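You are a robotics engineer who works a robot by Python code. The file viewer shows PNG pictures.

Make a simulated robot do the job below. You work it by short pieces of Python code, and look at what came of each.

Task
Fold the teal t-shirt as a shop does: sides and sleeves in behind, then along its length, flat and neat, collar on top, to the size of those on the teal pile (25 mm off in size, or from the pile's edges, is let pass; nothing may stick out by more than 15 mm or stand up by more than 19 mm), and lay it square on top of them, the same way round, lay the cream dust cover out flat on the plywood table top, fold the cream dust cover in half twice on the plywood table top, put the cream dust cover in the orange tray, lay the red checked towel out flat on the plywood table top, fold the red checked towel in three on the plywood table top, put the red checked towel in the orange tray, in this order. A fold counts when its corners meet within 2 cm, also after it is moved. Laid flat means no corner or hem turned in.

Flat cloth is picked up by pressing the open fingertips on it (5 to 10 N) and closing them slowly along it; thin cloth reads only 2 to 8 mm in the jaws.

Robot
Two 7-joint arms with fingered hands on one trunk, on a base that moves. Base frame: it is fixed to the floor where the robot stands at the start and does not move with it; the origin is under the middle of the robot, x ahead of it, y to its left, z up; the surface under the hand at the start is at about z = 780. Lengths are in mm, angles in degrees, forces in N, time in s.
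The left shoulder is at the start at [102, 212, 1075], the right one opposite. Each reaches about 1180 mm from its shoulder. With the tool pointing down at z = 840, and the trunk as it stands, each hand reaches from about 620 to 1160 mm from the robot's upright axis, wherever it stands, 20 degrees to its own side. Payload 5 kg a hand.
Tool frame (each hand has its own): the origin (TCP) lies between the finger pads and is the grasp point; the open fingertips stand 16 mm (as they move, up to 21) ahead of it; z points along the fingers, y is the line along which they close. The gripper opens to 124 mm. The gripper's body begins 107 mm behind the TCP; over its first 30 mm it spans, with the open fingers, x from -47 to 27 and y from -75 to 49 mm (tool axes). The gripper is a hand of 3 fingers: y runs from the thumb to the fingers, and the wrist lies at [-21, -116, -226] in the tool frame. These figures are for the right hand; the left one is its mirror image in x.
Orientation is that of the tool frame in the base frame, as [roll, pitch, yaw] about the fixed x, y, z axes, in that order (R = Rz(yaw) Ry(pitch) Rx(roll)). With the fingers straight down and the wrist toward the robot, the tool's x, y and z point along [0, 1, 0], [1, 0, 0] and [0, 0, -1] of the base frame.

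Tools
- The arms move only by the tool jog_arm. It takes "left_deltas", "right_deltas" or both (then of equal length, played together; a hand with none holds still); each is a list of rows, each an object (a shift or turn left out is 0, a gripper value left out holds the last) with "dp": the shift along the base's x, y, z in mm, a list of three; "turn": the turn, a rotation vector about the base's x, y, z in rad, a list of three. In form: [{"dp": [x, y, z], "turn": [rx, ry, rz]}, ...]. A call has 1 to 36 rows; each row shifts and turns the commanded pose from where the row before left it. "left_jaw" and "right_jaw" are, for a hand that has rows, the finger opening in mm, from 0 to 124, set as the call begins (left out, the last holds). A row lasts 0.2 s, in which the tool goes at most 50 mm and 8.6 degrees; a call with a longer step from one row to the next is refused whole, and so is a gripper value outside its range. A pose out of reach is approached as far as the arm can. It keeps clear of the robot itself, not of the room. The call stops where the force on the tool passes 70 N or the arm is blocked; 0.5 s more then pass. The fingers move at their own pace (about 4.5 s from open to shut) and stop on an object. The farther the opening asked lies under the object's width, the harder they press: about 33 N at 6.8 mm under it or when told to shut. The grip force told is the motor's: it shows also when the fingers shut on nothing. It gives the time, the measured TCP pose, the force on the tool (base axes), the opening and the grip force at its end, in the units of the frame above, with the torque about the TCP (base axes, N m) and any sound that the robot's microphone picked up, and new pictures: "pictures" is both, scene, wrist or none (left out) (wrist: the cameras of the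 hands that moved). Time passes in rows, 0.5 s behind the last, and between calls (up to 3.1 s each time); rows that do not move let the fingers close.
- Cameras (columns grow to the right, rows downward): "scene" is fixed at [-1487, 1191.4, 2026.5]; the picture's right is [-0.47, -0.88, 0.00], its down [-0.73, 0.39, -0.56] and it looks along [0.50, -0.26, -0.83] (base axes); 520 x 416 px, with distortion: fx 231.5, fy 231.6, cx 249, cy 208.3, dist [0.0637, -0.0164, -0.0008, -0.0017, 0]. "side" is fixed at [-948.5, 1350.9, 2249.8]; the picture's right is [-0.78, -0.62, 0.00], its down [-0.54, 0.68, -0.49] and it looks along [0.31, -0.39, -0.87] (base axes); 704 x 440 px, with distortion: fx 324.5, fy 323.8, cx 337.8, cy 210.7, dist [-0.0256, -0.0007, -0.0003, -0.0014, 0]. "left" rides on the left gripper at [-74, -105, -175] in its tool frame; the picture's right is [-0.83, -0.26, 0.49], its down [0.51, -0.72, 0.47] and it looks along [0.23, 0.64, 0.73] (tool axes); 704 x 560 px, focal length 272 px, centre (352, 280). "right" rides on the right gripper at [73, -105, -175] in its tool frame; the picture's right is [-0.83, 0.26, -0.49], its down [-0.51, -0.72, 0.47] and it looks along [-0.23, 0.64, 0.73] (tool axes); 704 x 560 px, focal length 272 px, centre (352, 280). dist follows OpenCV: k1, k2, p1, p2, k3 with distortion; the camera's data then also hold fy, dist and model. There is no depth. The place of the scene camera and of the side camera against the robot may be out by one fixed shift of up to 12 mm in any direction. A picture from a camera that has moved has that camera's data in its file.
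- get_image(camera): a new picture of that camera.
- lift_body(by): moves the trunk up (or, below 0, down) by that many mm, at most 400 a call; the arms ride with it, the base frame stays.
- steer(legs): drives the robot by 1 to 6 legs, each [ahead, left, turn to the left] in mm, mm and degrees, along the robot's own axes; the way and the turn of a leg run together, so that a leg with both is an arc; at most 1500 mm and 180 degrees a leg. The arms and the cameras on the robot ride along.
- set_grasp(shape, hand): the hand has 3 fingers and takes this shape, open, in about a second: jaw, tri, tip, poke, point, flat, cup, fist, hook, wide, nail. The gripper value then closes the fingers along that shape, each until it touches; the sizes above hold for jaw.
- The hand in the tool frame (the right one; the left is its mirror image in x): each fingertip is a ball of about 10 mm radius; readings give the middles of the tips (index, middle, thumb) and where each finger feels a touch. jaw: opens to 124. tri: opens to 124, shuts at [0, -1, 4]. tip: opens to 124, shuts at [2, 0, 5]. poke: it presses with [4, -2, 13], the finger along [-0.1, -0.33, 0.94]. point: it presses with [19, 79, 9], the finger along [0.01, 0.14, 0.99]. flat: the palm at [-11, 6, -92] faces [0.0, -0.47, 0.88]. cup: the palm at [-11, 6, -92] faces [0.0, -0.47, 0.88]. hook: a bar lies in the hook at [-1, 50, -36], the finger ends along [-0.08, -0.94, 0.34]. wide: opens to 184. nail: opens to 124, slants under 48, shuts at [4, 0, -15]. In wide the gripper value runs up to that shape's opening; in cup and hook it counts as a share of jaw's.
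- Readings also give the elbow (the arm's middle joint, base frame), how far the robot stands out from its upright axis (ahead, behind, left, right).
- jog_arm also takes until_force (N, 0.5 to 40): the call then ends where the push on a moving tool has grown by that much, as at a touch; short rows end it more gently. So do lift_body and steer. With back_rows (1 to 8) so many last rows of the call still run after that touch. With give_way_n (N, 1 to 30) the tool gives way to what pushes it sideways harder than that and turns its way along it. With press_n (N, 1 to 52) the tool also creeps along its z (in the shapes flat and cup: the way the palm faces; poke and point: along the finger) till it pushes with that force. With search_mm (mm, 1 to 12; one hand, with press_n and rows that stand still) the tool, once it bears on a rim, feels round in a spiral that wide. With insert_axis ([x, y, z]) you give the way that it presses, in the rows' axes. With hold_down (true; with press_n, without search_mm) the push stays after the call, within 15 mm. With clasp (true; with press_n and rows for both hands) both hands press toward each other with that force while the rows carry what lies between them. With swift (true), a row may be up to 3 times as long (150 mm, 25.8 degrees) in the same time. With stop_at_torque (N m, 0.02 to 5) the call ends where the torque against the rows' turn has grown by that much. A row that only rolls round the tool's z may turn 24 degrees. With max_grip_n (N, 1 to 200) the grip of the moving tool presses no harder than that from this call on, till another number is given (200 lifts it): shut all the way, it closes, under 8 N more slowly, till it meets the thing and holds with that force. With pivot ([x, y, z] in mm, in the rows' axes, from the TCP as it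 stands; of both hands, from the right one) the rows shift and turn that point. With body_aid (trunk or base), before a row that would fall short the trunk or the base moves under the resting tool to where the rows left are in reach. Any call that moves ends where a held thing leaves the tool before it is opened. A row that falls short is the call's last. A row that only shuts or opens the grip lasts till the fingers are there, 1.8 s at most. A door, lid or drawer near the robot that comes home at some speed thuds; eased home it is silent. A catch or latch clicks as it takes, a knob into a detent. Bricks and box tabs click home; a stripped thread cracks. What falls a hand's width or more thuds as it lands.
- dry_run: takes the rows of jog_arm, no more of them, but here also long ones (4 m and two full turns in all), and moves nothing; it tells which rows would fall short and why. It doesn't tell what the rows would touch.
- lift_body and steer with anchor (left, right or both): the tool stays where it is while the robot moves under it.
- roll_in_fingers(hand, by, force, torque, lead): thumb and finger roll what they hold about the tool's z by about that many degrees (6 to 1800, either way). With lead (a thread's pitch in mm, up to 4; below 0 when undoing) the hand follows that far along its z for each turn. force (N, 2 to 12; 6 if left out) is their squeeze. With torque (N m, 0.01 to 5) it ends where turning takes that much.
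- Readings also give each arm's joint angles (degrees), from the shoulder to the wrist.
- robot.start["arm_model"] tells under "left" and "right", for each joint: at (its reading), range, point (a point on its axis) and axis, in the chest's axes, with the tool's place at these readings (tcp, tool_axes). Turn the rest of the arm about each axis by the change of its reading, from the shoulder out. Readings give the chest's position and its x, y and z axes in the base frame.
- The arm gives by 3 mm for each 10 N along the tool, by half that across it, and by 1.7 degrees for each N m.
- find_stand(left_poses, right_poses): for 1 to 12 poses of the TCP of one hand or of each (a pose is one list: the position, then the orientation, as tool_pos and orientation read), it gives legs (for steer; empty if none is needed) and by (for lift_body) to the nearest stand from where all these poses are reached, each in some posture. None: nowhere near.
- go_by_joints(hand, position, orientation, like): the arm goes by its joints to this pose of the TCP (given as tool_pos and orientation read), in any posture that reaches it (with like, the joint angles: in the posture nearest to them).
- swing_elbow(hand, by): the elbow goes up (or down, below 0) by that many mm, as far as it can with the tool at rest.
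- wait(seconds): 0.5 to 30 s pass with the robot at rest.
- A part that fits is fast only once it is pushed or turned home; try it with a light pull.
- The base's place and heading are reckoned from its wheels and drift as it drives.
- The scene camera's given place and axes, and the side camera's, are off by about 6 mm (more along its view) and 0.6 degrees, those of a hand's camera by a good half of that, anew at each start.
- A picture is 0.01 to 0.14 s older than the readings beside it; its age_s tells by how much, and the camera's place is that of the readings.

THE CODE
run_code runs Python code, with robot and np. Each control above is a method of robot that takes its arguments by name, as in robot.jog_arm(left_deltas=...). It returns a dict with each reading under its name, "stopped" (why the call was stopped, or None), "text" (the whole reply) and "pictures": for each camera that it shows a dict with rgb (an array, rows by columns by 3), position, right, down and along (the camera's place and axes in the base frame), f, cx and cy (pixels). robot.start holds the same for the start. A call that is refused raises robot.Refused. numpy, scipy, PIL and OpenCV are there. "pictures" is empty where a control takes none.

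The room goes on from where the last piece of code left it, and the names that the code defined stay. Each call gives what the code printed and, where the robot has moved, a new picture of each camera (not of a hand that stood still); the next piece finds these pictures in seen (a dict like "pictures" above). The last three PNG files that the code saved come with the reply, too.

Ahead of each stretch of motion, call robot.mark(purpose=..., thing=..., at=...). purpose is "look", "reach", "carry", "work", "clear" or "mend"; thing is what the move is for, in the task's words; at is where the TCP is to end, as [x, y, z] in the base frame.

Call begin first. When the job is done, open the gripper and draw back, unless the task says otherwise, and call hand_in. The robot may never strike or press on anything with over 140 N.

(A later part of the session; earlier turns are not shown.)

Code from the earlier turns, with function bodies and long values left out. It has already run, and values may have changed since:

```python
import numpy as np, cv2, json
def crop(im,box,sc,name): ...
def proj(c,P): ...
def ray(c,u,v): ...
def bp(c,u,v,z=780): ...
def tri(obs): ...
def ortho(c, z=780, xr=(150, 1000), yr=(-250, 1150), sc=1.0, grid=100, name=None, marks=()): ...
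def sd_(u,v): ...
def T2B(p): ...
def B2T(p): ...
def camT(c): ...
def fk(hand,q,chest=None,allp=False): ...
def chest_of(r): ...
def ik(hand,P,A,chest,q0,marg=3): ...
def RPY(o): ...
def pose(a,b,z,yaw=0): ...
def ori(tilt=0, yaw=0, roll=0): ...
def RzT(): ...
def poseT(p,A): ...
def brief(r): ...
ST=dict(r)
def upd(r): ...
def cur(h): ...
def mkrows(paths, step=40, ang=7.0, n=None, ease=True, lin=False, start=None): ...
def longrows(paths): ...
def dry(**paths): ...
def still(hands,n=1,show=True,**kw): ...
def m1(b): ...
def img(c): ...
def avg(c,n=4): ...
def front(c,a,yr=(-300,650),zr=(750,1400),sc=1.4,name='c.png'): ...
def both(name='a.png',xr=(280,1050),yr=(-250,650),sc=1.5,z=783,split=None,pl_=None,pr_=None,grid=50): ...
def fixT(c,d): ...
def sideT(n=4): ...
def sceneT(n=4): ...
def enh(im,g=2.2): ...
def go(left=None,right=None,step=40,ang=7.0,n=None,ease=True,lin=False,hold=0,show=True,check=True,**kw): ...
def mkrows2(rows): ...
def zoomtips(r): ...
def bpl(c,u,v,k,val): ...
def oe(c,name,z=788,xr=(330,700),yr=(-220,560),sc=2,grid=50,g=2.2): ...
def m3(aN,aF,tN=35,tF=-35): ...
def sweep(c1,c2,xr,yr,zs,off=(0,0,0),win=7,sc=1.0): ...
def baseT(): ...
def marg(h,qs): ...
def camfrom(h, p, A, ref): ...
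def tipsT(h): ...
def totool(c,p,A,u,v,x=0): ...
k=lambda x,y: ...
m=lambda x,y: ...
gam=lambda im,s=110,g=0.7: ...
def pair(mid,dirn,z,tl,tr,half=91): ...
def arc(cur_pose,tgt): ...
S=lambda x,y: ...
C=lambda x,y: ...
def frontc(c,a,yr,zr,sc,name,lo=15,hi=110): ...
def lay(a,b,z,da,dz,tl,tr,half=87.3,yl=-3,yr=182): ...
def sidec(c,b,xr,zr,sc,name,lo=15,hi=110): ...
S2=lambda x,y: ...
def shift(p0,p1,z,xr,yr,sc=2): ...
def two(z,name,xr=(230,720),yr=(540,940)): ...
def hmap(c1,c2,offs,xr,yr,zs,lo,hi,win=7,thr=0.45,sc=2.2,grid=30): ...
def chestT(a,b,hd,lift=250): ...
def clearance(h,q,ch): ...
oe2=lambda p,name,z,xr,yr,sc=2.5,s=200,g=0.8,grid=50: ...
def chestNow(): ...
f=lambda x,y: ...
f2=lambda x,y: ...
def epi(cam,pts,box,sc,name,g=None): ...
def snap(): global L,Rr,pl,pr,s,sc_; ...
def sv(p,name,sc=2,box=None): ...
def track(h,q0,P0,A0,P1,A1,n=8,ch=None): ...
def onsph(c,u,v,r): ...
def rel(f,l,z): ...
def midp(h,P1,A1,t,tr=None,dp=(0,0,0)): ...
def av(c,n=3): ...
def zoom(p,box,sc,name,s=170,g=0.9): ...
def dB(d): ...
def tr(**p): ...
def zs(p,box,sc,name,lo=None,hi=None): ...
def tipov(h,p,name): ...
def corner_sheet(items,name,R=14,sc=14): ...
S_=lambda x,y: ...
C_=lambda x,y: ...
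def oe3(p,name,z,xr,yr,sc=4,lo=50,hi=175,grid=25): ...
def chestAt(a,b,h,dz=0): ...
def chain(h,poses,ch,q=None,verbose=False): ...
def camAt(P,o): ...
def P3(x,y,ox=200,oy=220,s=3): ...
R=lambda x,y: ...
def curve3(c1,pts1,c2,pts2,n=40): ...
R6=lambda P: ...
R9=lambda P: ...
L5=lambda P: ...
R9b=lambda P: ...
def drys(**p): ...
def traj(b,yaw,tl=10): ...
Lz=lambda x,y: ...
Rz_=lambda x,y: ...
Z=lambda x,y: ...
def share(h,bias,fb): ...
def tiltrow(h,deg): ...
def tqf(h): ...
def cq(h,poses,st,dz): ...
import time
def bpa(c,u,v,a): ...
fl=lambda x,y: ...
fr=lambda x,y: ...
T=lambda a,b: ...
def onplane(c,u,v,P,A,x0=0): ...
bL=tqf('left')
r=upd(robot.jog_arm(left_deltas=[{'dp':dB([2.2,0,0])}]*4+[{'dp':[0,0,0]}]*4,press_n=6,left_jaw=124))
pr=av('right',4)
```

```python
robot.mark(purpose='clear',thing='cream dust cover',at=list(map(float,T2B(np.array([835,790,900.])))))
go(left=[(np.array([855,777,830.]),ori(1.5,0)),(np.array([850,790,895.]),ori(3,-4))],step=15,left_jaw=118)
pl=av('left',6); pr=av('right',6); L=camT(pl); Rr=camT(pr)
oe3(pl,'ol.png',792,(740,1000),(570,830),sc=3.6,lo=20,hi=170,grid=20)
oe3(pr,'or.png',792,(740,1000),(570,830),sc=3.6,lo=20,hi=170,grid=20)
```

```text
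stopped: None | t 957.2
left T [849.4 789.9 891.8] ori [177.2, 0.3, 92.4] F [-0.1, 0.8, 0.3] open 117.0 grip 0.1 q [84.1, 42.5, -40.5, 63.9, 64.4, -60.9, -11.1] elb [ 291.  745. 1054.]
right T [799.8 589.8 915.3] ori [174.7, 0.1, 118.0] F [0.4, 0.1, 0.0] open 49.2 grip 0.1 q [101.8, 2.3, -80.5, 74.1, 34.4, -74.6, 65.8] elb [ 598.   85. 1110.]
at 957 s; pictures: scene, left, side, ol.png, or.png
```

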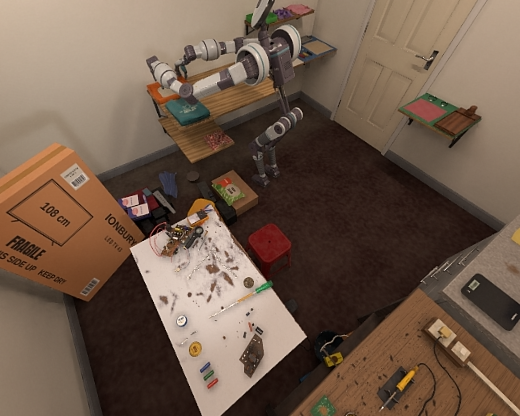

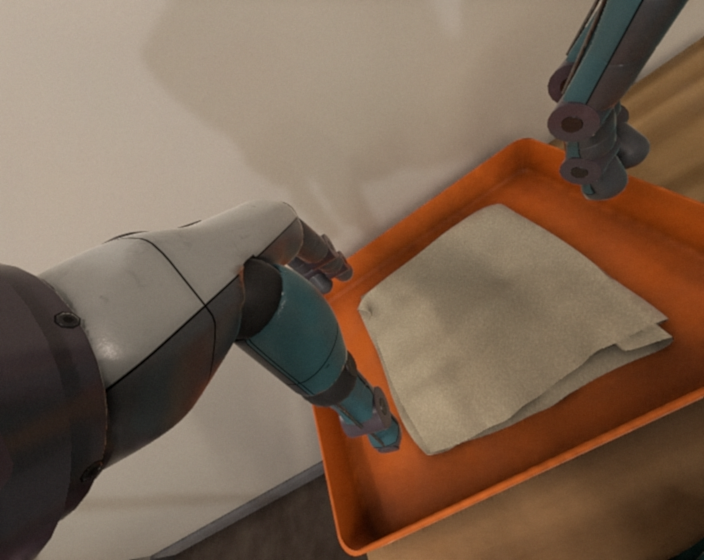

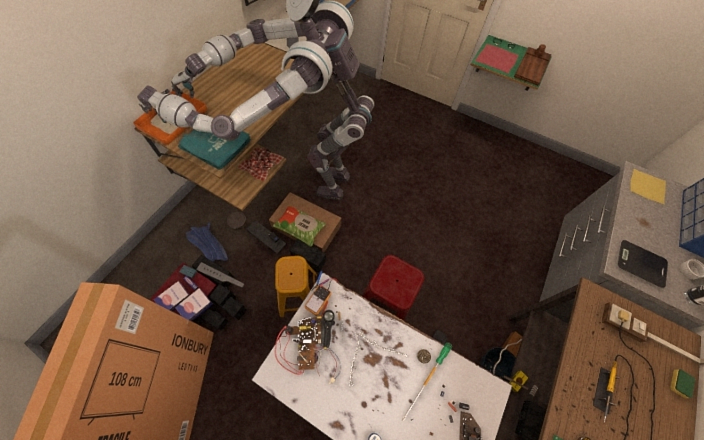

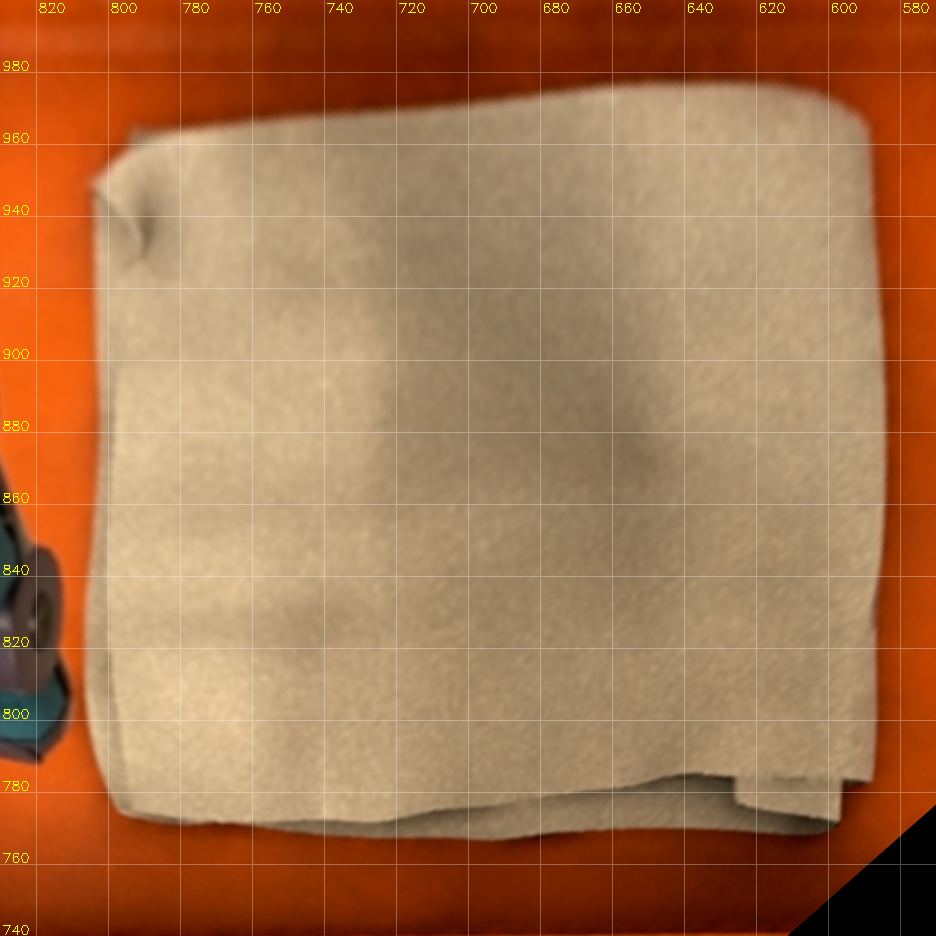

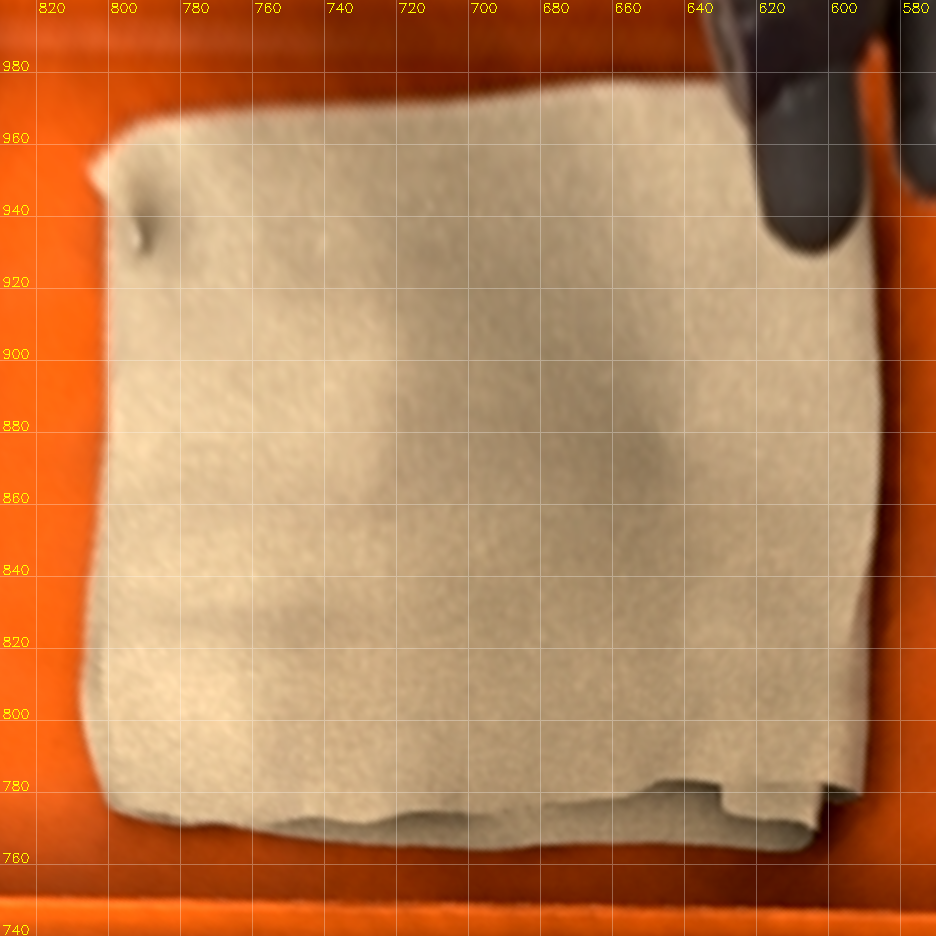

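```python
print(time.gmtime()[3:6])
ql=np.array(ST['left_joint angles']); qr=np.array(ST['right_joint angles'])
for st in ((-350,161,25.4),(-400,200,22),(-420,300,15)):
  for dz in (60,0,-60,-120):
    PL=[([215,640,900],ori(10,10)),([215,640,620],ori(10,10)),([300,630,484],ori(2,0))]
    PR=[([215,410,900],ori(10,20)),([215,410,620],ori(10,20)),([305,425,484],ori(2,20))]
    o1=cq('left',PL,st,dz); o2=cq('right',PR,st,dz)
    print(st,dz,[e for q,e in o1],o1[-1][0],[e for q,e in o2],o2[-1][0])
```

```text
(20, 23, 57)
(-350, 161, 25.4) 60 [0.0, 0.0, 0.0] [63, 24, -64, 55, 42, -23, 9] [0.0, 0.0, 0.0] [72, 22, -97, 70, 5, -51, 98]
(-350, 161, 25.4) 0 [0.0, 0.0, 0.0] [61, 28, -59, 66, 38, -31, 13] [0.0, 0.0, 0.0] [75, 26, -96, 80, 8, -57, 95]
(-350, 161, 25.4) -60 [0.0, 0.0, 0.0] [62, 32, -58, 75, 37, -38, 16] [0.0, 0.0, 0.0] [78, 29, -95, 89, 11, -62, 93]
(-350, 161, 25.4) -120 [0.0, 0.0, 0.0] [63, 34, -55, 83, 37, -44, 17] [0.0, 0.0, 0.0] [81, 32, -93, 96, 14, -67, 90]
(-400, 200, 22) 60 [0.0, 0.0, 0.0] [64, 21, -64, 50, 39, -23, 14] [0.0, 0.0, 0.0] [73, 22, -96, 66, 6, -45, 92]
(-400, 200, 22) 0 [0.0, 0.0, 0.0] [63, 26, -60, 63, 35, -31, 18] [0.0, 0.0, 0.0] [76, 26, -94, 76, 10, -51, 89]
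(-400, 200, 22) -60 [0.0, 0.0, 0.0] [63, 29, -58, 72, 34, -38, 20] [0.0, 0.0, 0.0] [78, 29, -92, 85, 13, -57, 86]
(-400, 200, 22) -120 [0.0, 0.0, 0.0] [65, 32, -56, 80, 35, -45, 22] [0.0, 0.0, 0.0] [81, 32, -91, 92, 16, -62, 84]
(-420, 300, 15) 60 [0.0, 0.0, 0.0] [59, 23, -60, 59, 21, -29, 34] [0.0, 0.0, 0.0] [73, 24, -96, 67, 6, -40, 87]
(-420, 300, 15) 0 [0.0, 0.0, 0.0] [59, 27, -59, 70, 21, -36, 35] [0.0, 0.0, 0.0] [75, 29, -94, 77, 10, -46, 83]
(-420, 300, 15) -60 [0.0, 0.0, 0.0] [60, 31, -58, 79, 23, -43, 36] [0.0, 0.0, 0.0] [78, 32, -92, 86, 13, -51, 80]
(-420, 300, 15) -120 [0.0, 0.0, 0.0] [63, 34, -58, 86, 25, -49, 36] [0.0, 0.0, 0.0] [80, 35, -90, 93, 17, -56, 77]
at 957 s; pictures: none, as the robot has not moved
```

```python
robot.mark(purpose='clear',thing='cream dust cover',at=list(map(float,T2B(np.array([660,500,1000.])))))
WL=[(np.array([815,745,970.]),ori(6,-4)),(np.array([650,535,1000.]),ori(10,0))]
WR=[(np.array([765,535,980.]),ori(7,18)),(np.array([615,305,1000.]),ori(10,10))]
go(left=WL,right=WR,step=35,left_jaw=50,right_jaw=50)
robot.mark(purpose='reach',thing='red checked towel',at=list(map(float,T2B(np.array([300,630,484.])))))
r=upd(robot.steer(legs=[arc(baseT(),(-350,155,22))])); brief(r); print(baseT())
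```

```text
stopped: None | t 960.2
left T [ 649.8  534.7 1000.6] ori [169.9, -0.2, 96.1] F [-0.1, 1.0, 0.7] open 51.3 grip 0.1 q [70.3, 57.8, -37.9, 126.0, 46.1, -74.0, 39.3] elb [ 159.  802. 1053.]
right T [ 614.7  304.8 1000.3] ori [170.3, -0.3, 106.8] F [0.5, 0.1, -0.1] open 48.6 grip 0.0 q [99.7, 31.6, -77.1, 132.9, 32.8, -107.0, 88.9] elb [ 600. -158. 1112.]
stopped: None | t 963.0
left T [ 211.8  625.6 1001. ] ori [169.9, -0.1, 104.6] F [0.0, 0.8, 0.6] open 51.3 grip 0.1 q [70.4, 57.7, -37.9, 125.9, 46.3, -74.0, 39.2] elb [-312.  817. 1053.]
right T [ 211.1  392.8 1000.6] ori [170.2, -0.1, 115.2] F [0.3, 0.1, -0.2] open 48.6 grip 0.1 q [99.8, 31.5, -77.2, 132.8, 32.7, -107.1, 88.9] elb [ 266.  -67. 1112.]
(np.float64(-342.2440213219929), np.float64(149.65971358168272), 22.2)
at 963 s; pictures: scene, right, left, side
```

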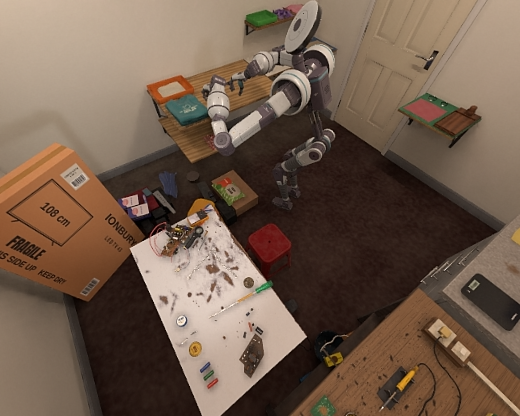

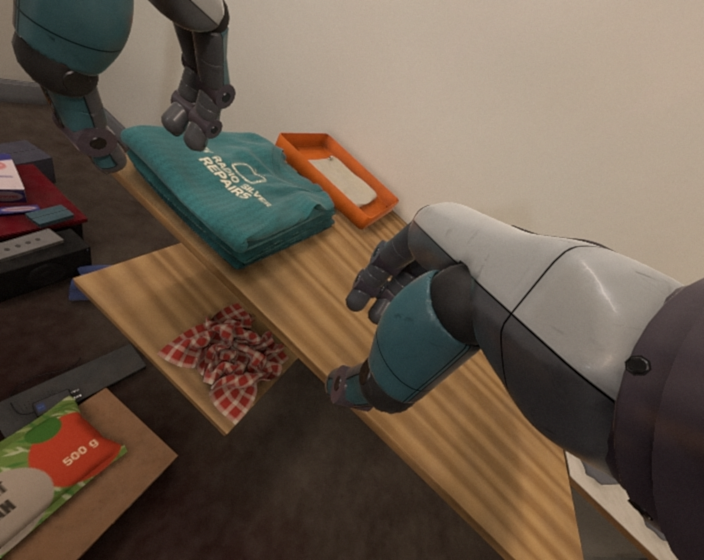

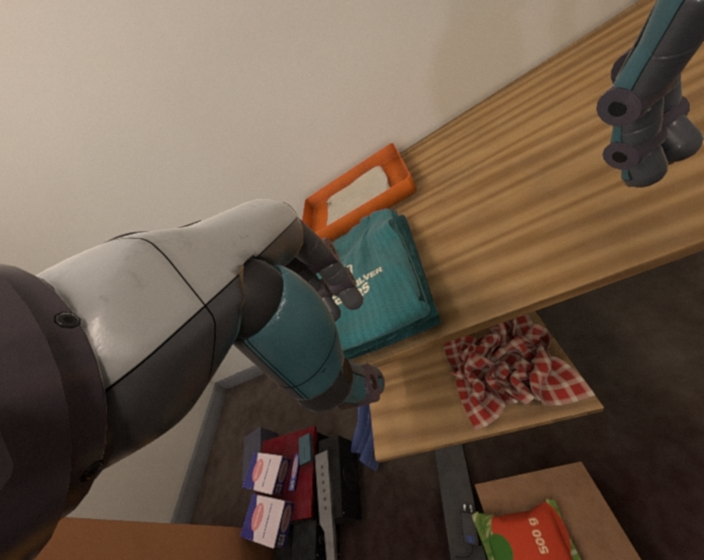

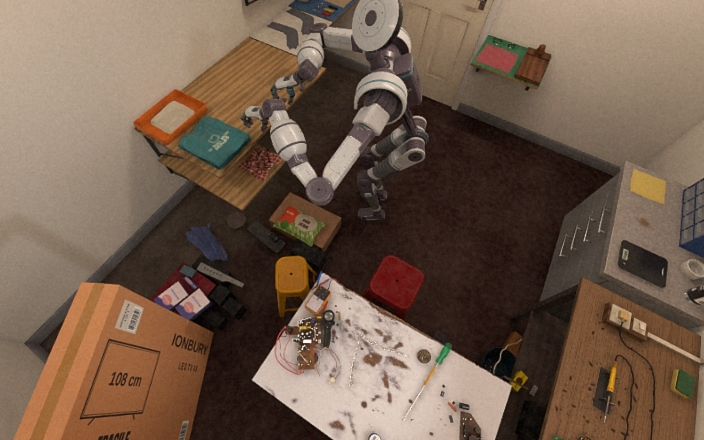

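```python
r=upd(robot.lift_body(by=-110)); brief(r)
WL=[(np.array([215,630,720.]),ori(10,10)),(np.array([235,635,600.]),ori(8,8))]
WR=[(np.array([215,405,720.]),ori(10,18)),(np.array([235,415,600.]),ori(8,18))]
rows=mkrows({'left':WL,'right':WR},40,7,None,True,False)
print(robot.dry_run(**rows)['text'][:900])
```

```text
stopped: None | t 964.9
left T [212.6 625.3 891.4] ori [170.1, 0.0, 104.6] F [-0.2, 0.7, 0.5] open 51.3 grip 0.2 q [66.5, 50.8, -24.4, 128.3, 43.5, -81.3, 33.0] elb [-294.  790.  882.]
right T [211.7 392.6 891.2] ori [170.4, -0.2, 115.2] F [0.3, 0.1, -0.1] open 48.6 grip 0.1 q [92.1, 27.2, -64.5, 134.9, 23.3, -115.1, 77.6] elb [247. -41. 910.]
every row is in reach
left fingertips at the last pose, as now bent (base frame): [[199.0, 657.0, 599.0], [193.0, 681.0, 599.0], [129.0, 648.0, 591.0]]
right fingertips at the last pose, as now bent (base frame): [[217.0, 462.0, 599.0], [227.0, 439.0, 599.0], [156.0, 424.0, 590.0]]
at 965 s; pictures: scene, right, left, side
```

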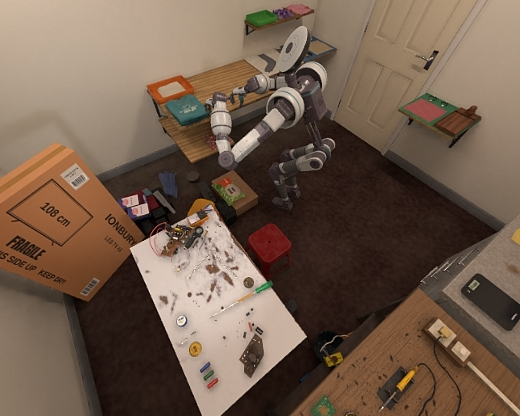

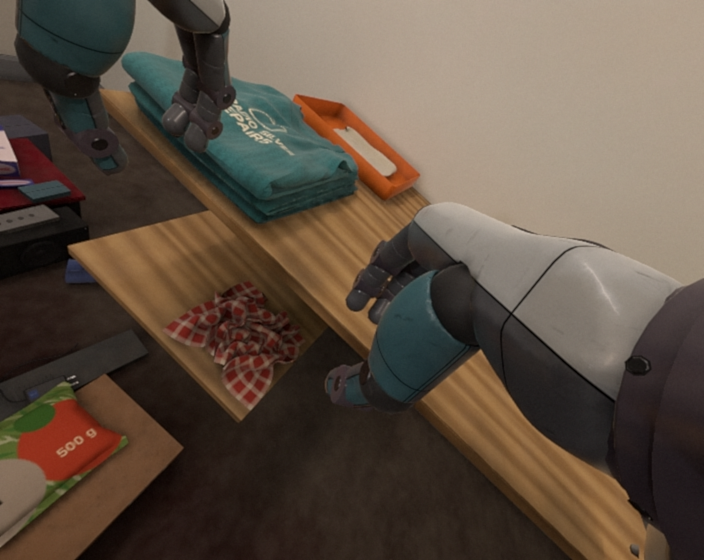

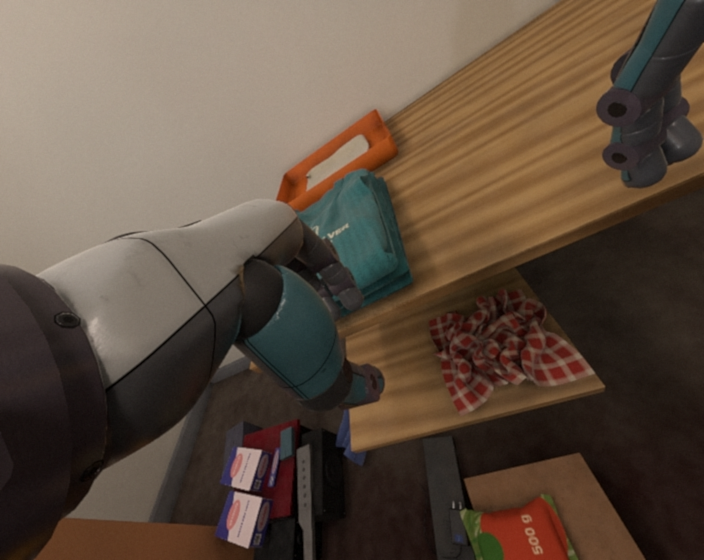

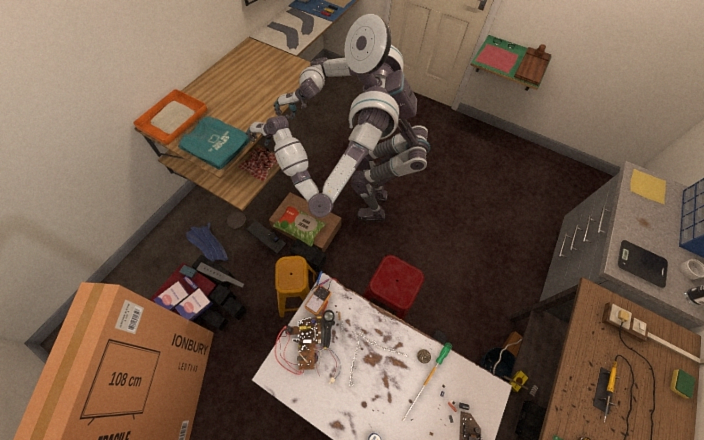

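```python
ch=chestAt(*baseT(),50)
for h,W in (('right',WR+[(np.array([305,425,484.]),ori(2,20))]),('left',WL+[(np.array([300,630,484.]),ori(2,0))])):
    print(fk(h,np.array(ST[h+'_joint angles']),ch,True)[2][3].round(0))
    for q,e in chain(h,W,ch):
        P,A,pts=fk(h,q,ch,True); print(h,q.round(0),round(e,1),'elbow',pts[3].round(0),'wrist',pts[5].round(0))
```

```text
[247. -41. 960.]
right [ 79.  30. -80. 123.   3. -96.  84.] 0.0 elbow [187. -86. 879.] wrist [ 72. 340. 919.]
right [ 75.  29. -83. 110.  -1. -83.  87.] 0.0 elbow [165. -87. 854.] wrist [102. 350. 810.]
right [ 75.  25. -83.  88.   5. -65.  83.] 0.0 elbow [161. -55. 844.] wrist [197. 364. 705.]
[-294.  791.  932.]
left [ 48.  47. -30. 118.  25. -60.  33.] 0.0 elbow [-363.  737.  858.] wrist [ 61. 621. 915.]
left [ 48.  42. -34. 105.  23. -49.  28.] 0.0 elbow [-345.  709.  829.] wrist [ 91. 634. 815.]
left [ 58.  34. -44.  80.  34. -41.  11.] 0.0 elbow [-256.  682.  815.] wrist [172. 658. 704.]
at 965 s; pictures: none, as the robot has not moved
```

```python
go(left=WL,right=WR,step=35,left_jaw=50,right_jaw=50)
pl=av('left',4); pr=av('right',4); L=camT(pl); Rr=camT(pr)
oe3(pl,'ol.png',470,(240,560),(370,690),sc=3,lo=0,hi=170)
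oe3(pr,'or.png',470,(240,560),(370,690),sc=3,lo=0,hi=170)
```

```text
stopped: None | t 967.5
left T [234.8 634.9 599.1] ori [171.9, 0.0, 104.1] F [-0.5, 0.5, 0.5] open 51.3 grip 0.0 q [49.0, 44.2, -32.9, 109.4, 25.5, -53.9, 28.2] elb [-348.  723.  792.]
right T [235.  415.1 598.3] ori [171.8, 0.2, 114.3] F [0.4, 0.1, 0.1] open 48.6 grip 0.1 q [76.6, 29.5, -80.8, 114.5, 1.5, -88.1, 84.7] elb [175. -87. 813.]
at 967 s; pictures: scene, right, left, side, ol.png, or.png
```

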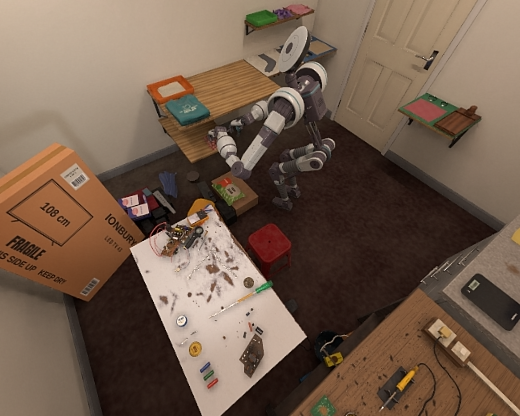

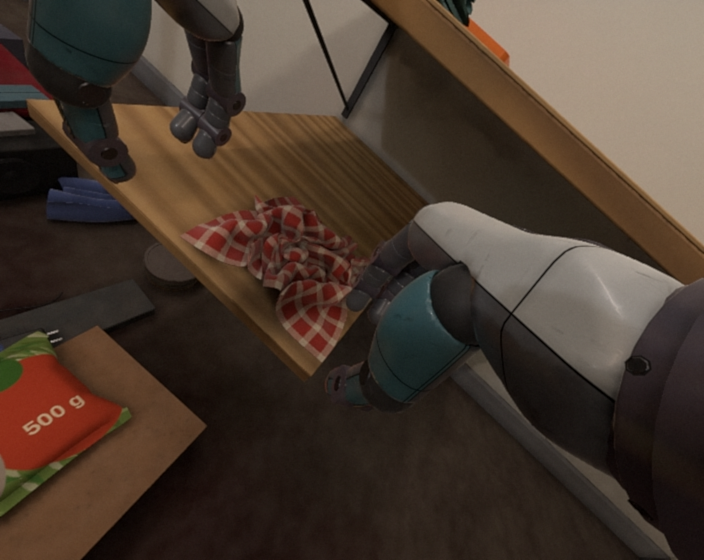

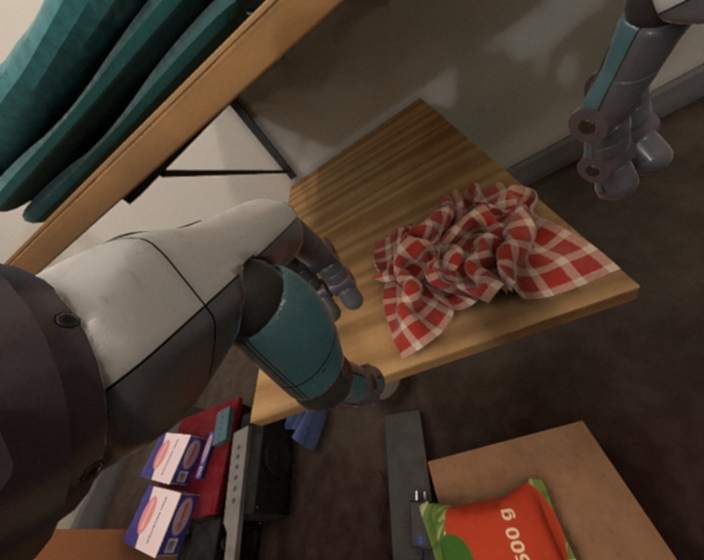

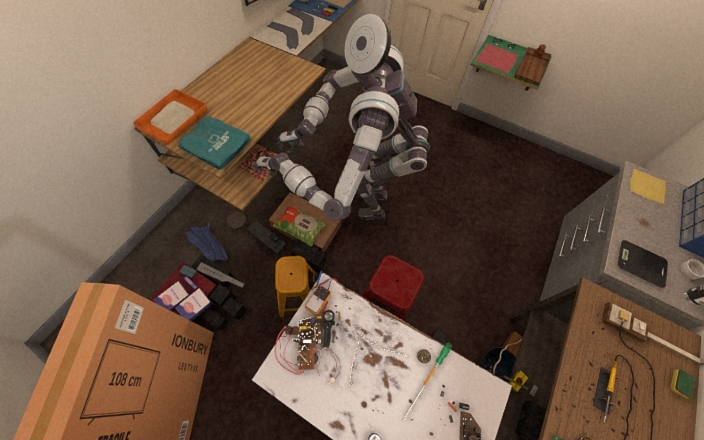

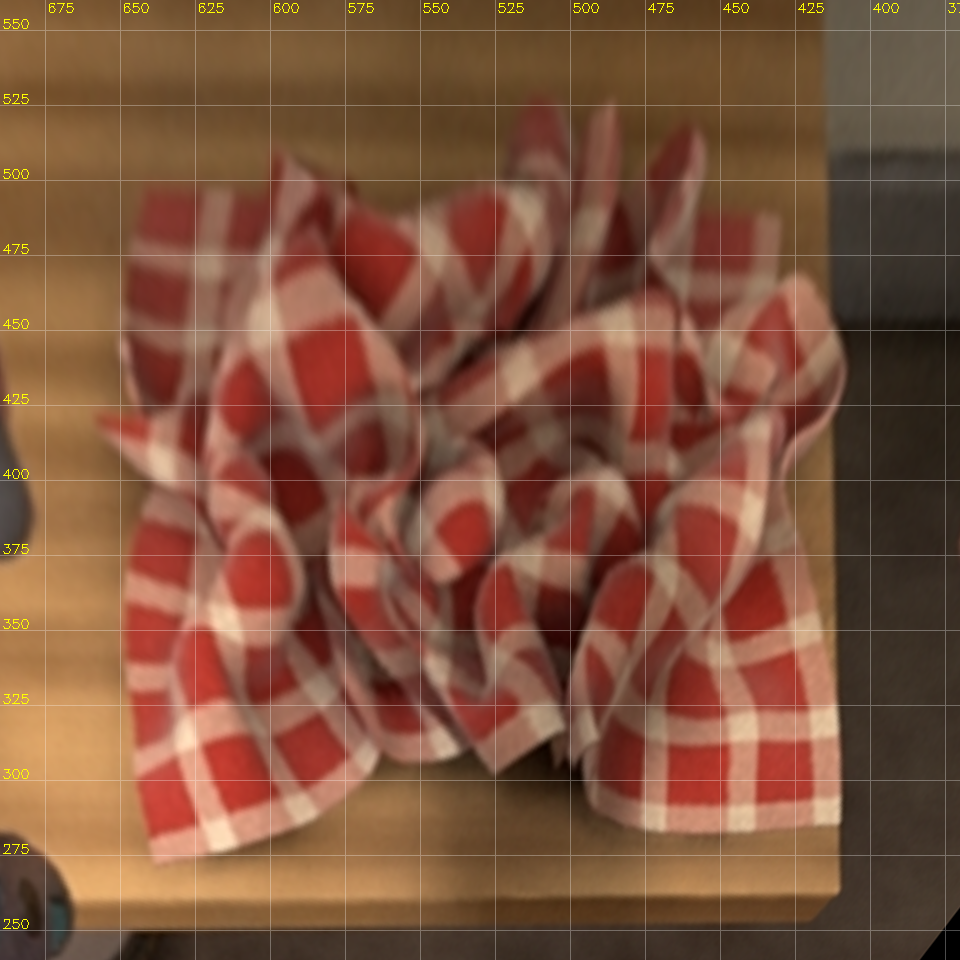

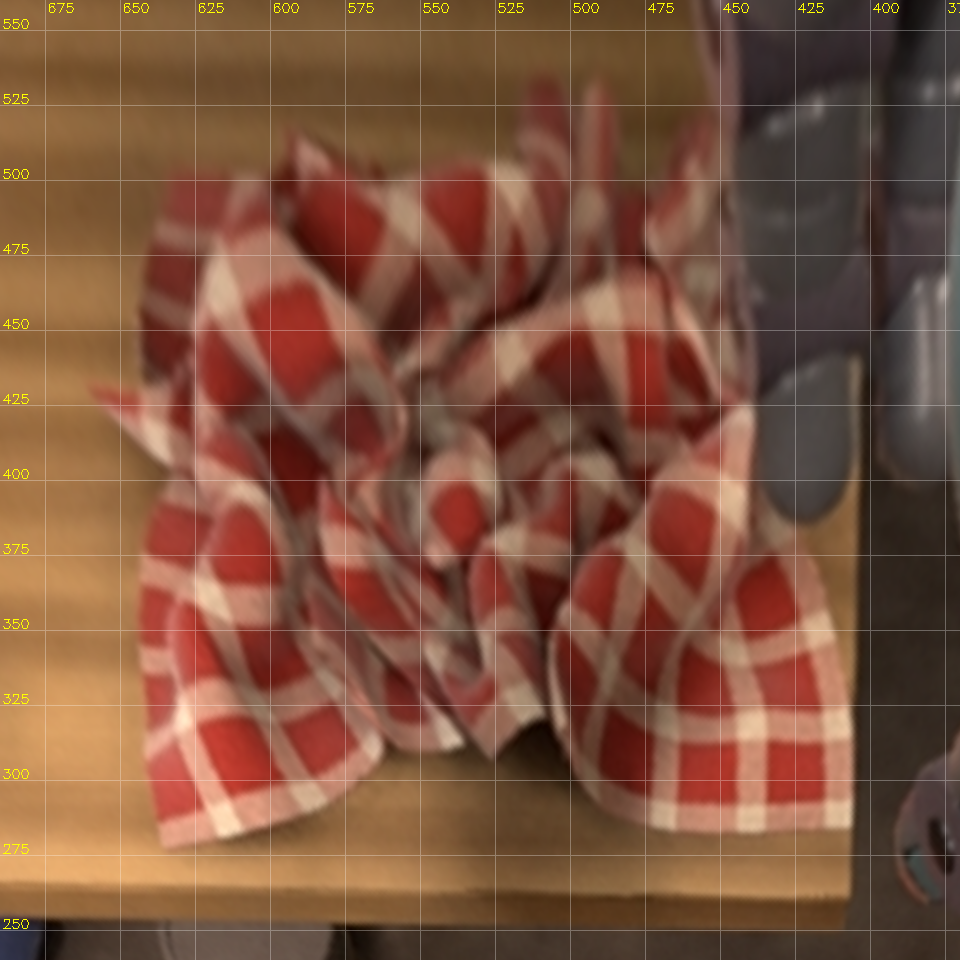

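```python
T1=lambda a,b:tri([(L,a[0]-2,a[1]),(Rr,b[0],b[1])])
print(T1((402,359),(181,237)),T1((620,268),(322,363)),T1((639,286),(310,376)))
WL=[(np.array([300,620,540.]),ori(4,-5)),(np.array([325,617,500.]),ori(1.5,-10))]
WR=[(np.array([300,430,540.]),ori(4,20)),(np.array([331,437,500.]),ori(1.5,20))]
print(drys(left=WL,right=WR))
zs(pl,(360,170,650,380),4,'l.png',0,170)
```

```text
(array([287.63507229, 647.41609412, 448.50492737]), [array([-0.1, -2.7]), array([-2.8,  0.8])]) (array([297.64223435, 402.09889364, 450.18914736]), [array([0.1, 0.3]), array([ 0.2, -0.1])]) (array([270.52539841, 404.73907647, 454.103914  ]), [array([0.2, 0.8]), array([ 0.5, -0.4])])
every row is in reach
at 967 s; pictures: scene, side, l.png
```

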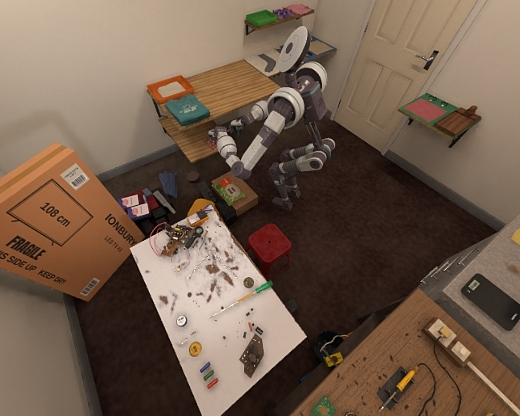

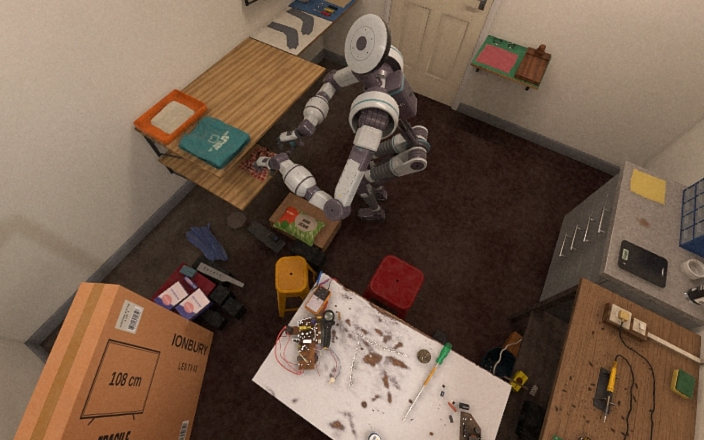

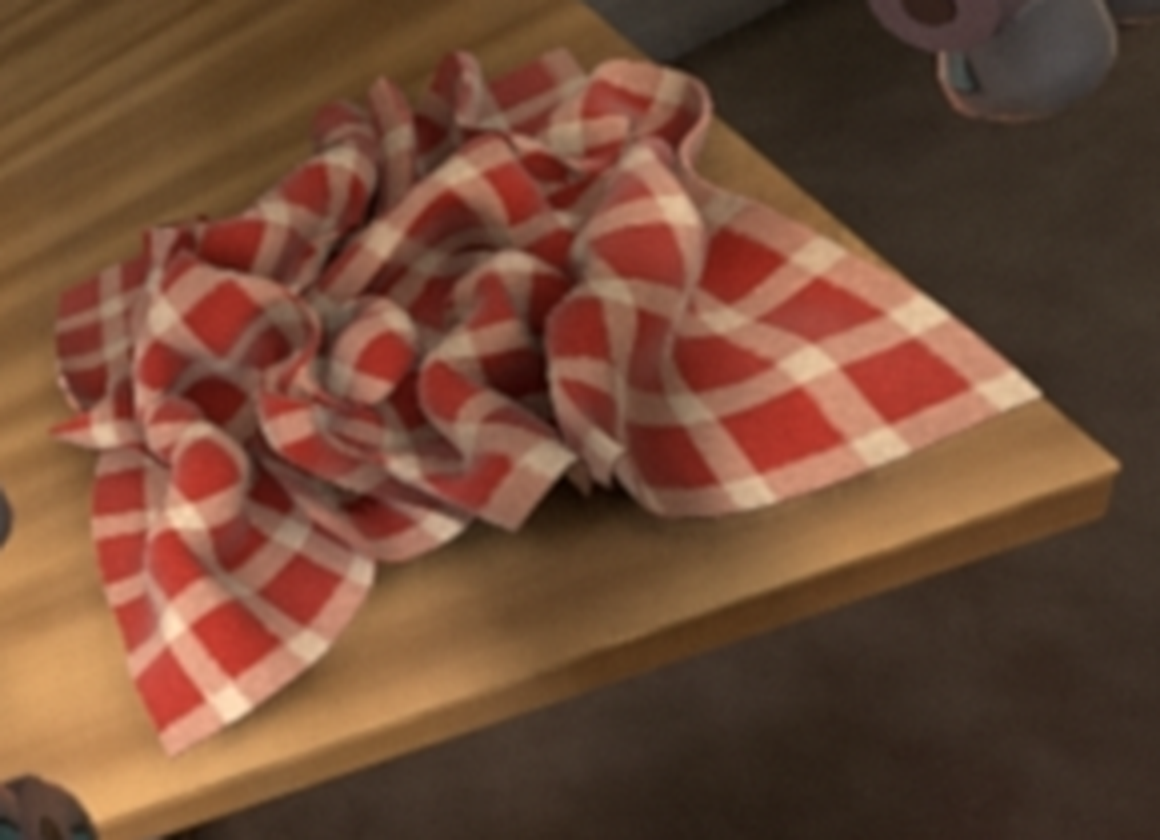

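```python
WL=[(np.array([300,622,560.]),ori(4,-3)),(np.array([326,619,520.]),ori(1.5,-10))]
WR=[(np.array([300,430,560.]),ori(4,19)),(np.array([333,436,520.]),ori(1.5,20))]
go(left=WL,right=WR,step=20,left_jaw=45,right_jaw=45)
pl=av('left',4); pr=av('right',4); L=camT(pl); Rr=camT(pr)
oe3(pl,'ol.png',467,(240,420),(370,690),sc=3.4,lo=0,hi=170,grid=20)
oe3(pr,'or.png',467,(240,420),(370,690),sc=3.4,lo=0,hi=170,grid=20)
print(tipsT('left'),tipsT('right'))
```

```text
stopped: None | t 969.7
left T [326.5 618.9 520.3] ori [178.6, -0.3, 86.4] F [-0.1, 0.8, 1.0] open 44.1 grip 0.1 q [64.5, 35.7, -45.2, 85.2, 45.8, -48.2, -0.5] elb [-227.  707.  794.]
right T [333.2 435.5 520.2] ori [178.3, 0.0, 116.4] F [0.4, -0.1, 0.4] open 45.9 grip 0.1 q [79.0, 26.8, -78.6, 94.4, 11.7, -70.9, 77.2] elb [186. -61. 820.]
[[356.9 603.8 515.5]
 [361.3 629.  516.2]
 [294.  624.4 516.3]] [[359.6 455.3 516.1]
 [368.8 431.4 515.8]
 [301.8 423.5 516. ]]
at 970 s; pictures: scene, right, left, side, ol.png, or.png
```

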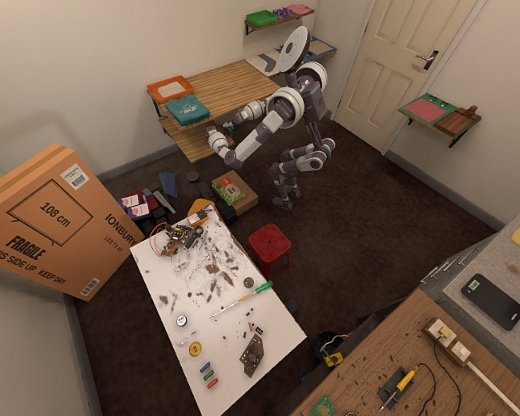

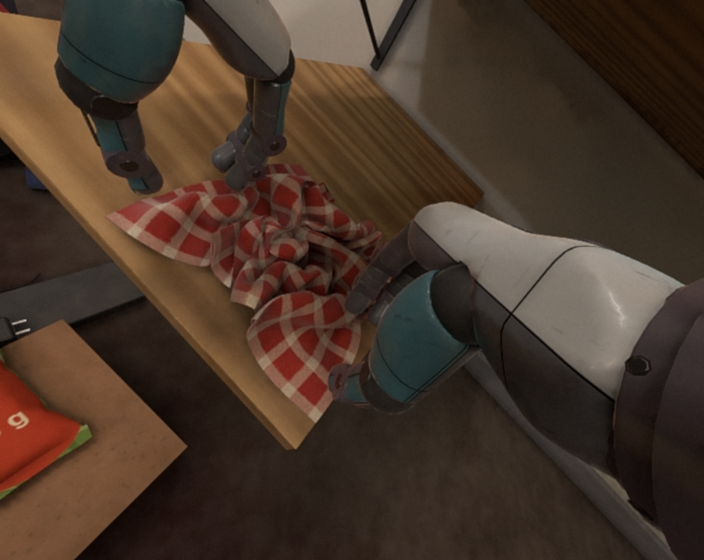

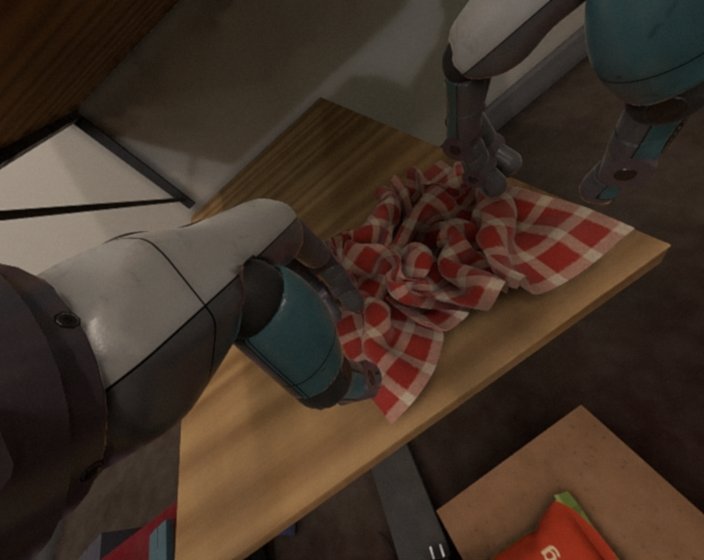

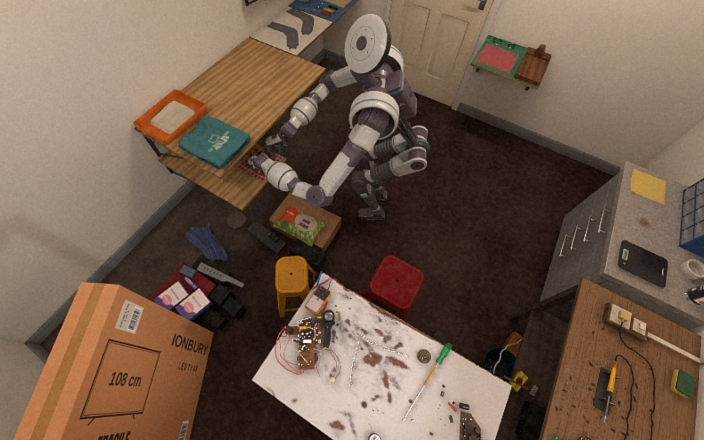

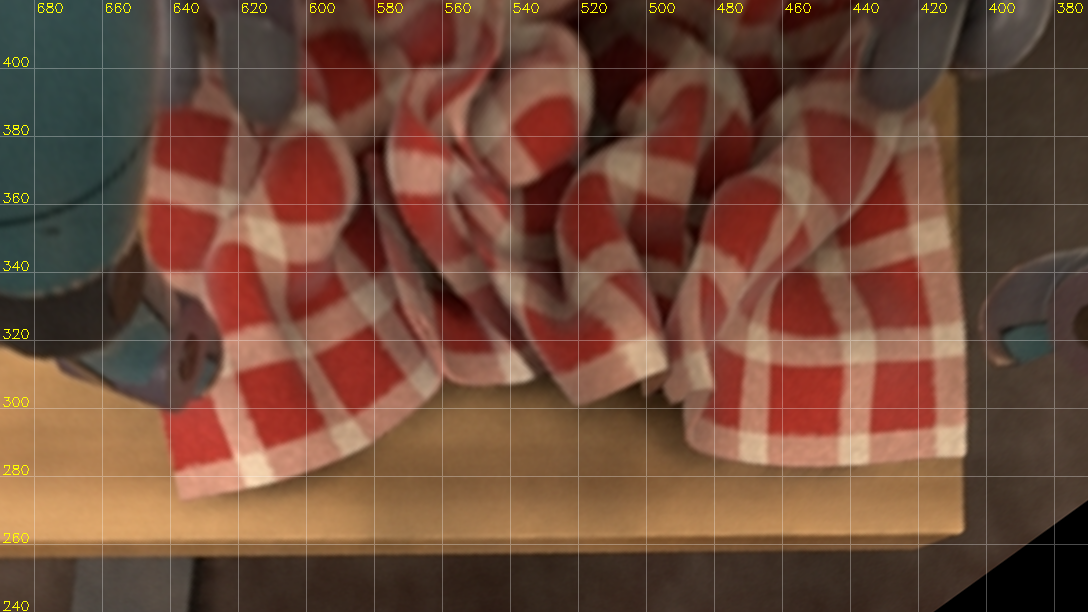

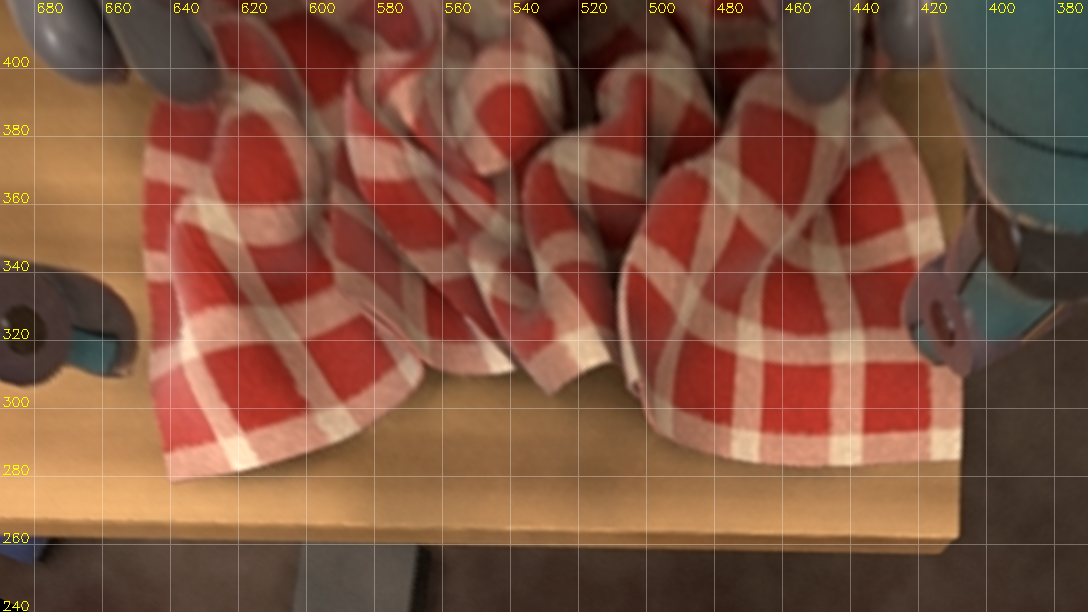

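```python
go(left=[(np.array([319,617,488.]),ori(1.5,-10))],right=[(np.array([329,435,487.]),ori(1.5,20))],step=10,left_jaw=38,right_jaw=38)
bL=tqf('left'); bR=tqf('right')
still(['left','right'],7,press_n=7,left_jaw=38,right_jaw=38)
print(share('left',*bL),share('right',*bR)); print(tipsT('left'),tipsT('right'))
```

```text
stopped: None | t 971.4
left T [318.5 617.4 487.3] ori [178.1, 0.0, 86.4] F [0.1, 1.0, 0.6] open 39.6 grip 0.0 q [62.7, 35.1, -45.5, 82.9, 45.6, -44.7, -1.9] elb [-234.  699.  784.]
right T [329.4 435.2 487.8] ori [178.9, -0.2, 116.3] F [0.4, 0.1, 0.2] open 36.0 grip 0.0 q [77.7, 25.9, -79.6, 91.2, 10.6, -68.2, 78.1] elb [178. -56. 810.]
stopped: None | t 973.0
left T [319. 617. 486.] ori [178.4, 0.3, 86.4] F [-1.0, 1.2, 7.1] open 36.9 grip 0.1 q [63.0, 34.8, -45.6, 82.2, 46.2, -44.8, -2.3] elb [-231.  699.  784.]
right T [329.2 436.1 486.9] ori [179.1, -0.3, 116.4] F [0.7, -0.7, 7.7] open 35.7 grip 0.1 q [77.6, 25.7, -79.5, 90.8, 10.8, -67.9, 77.9] elb [177. -55. 810.]
(-28.2, 6.5) (-35.2, 7.5)
[[345.4 603.6 481.9]
 [350.2 627.4 481.3]
 [289.4 622.2 481.2]] [[353.2 454.9 482. ]
 [360.7 430.8 482.1]
 [301.7 425.7 482.4]]
at 973 s; pictures: scene, right, left, side
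```

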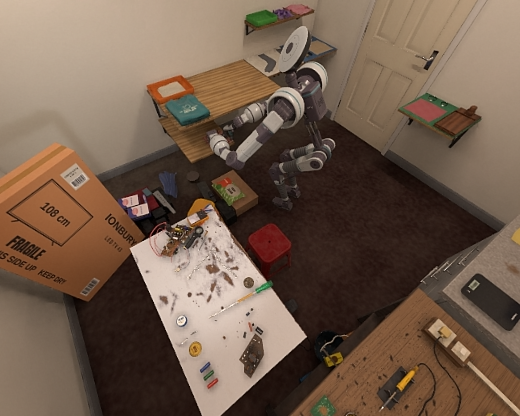

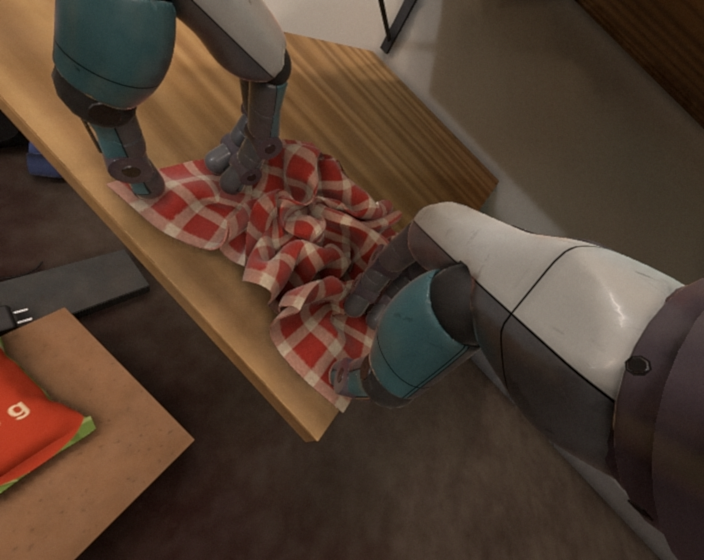

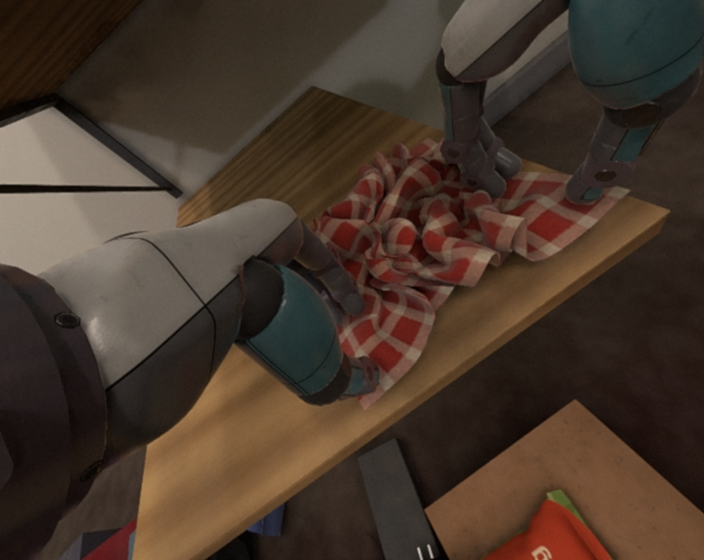

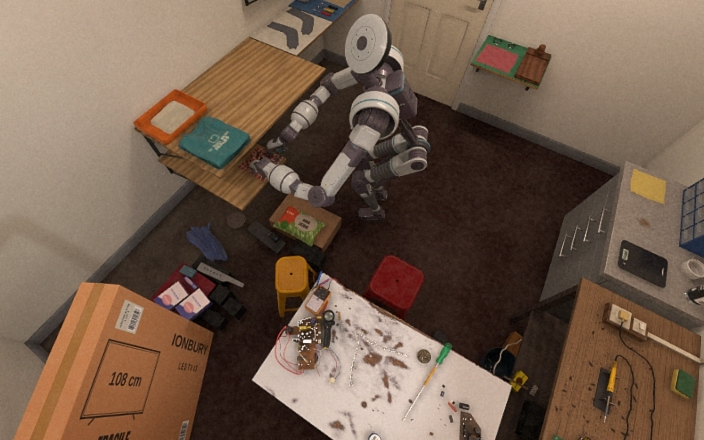

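```python
z=[{'dp':[0,0,0]}]*3
r=upd(robot.jog_arm(left_deltas=[{'turn':tiltrow('left',-0.6)}]*2+z,right_deltas=[{'turn':tiltrow('right',-0.6)}]*2+z,press_n=8,left_jaw=38,right_jaw=38))
print(share('left',*bL),share('right',*bR)); print(tipsT('left'),tipsT('right'))
```

```text
(-4.8, 6.7) (-6.4, 8.4)
[[346.3 603.9 481.3]
 [351.1 627.7 480.7]
 [290.3 622.5 481.6]] [[353.2 454.8 480.8]
 [360.7 430.7 480.8]
 [300.7 425.9 482.5]]
at 974 s; pictures: scene, side
```

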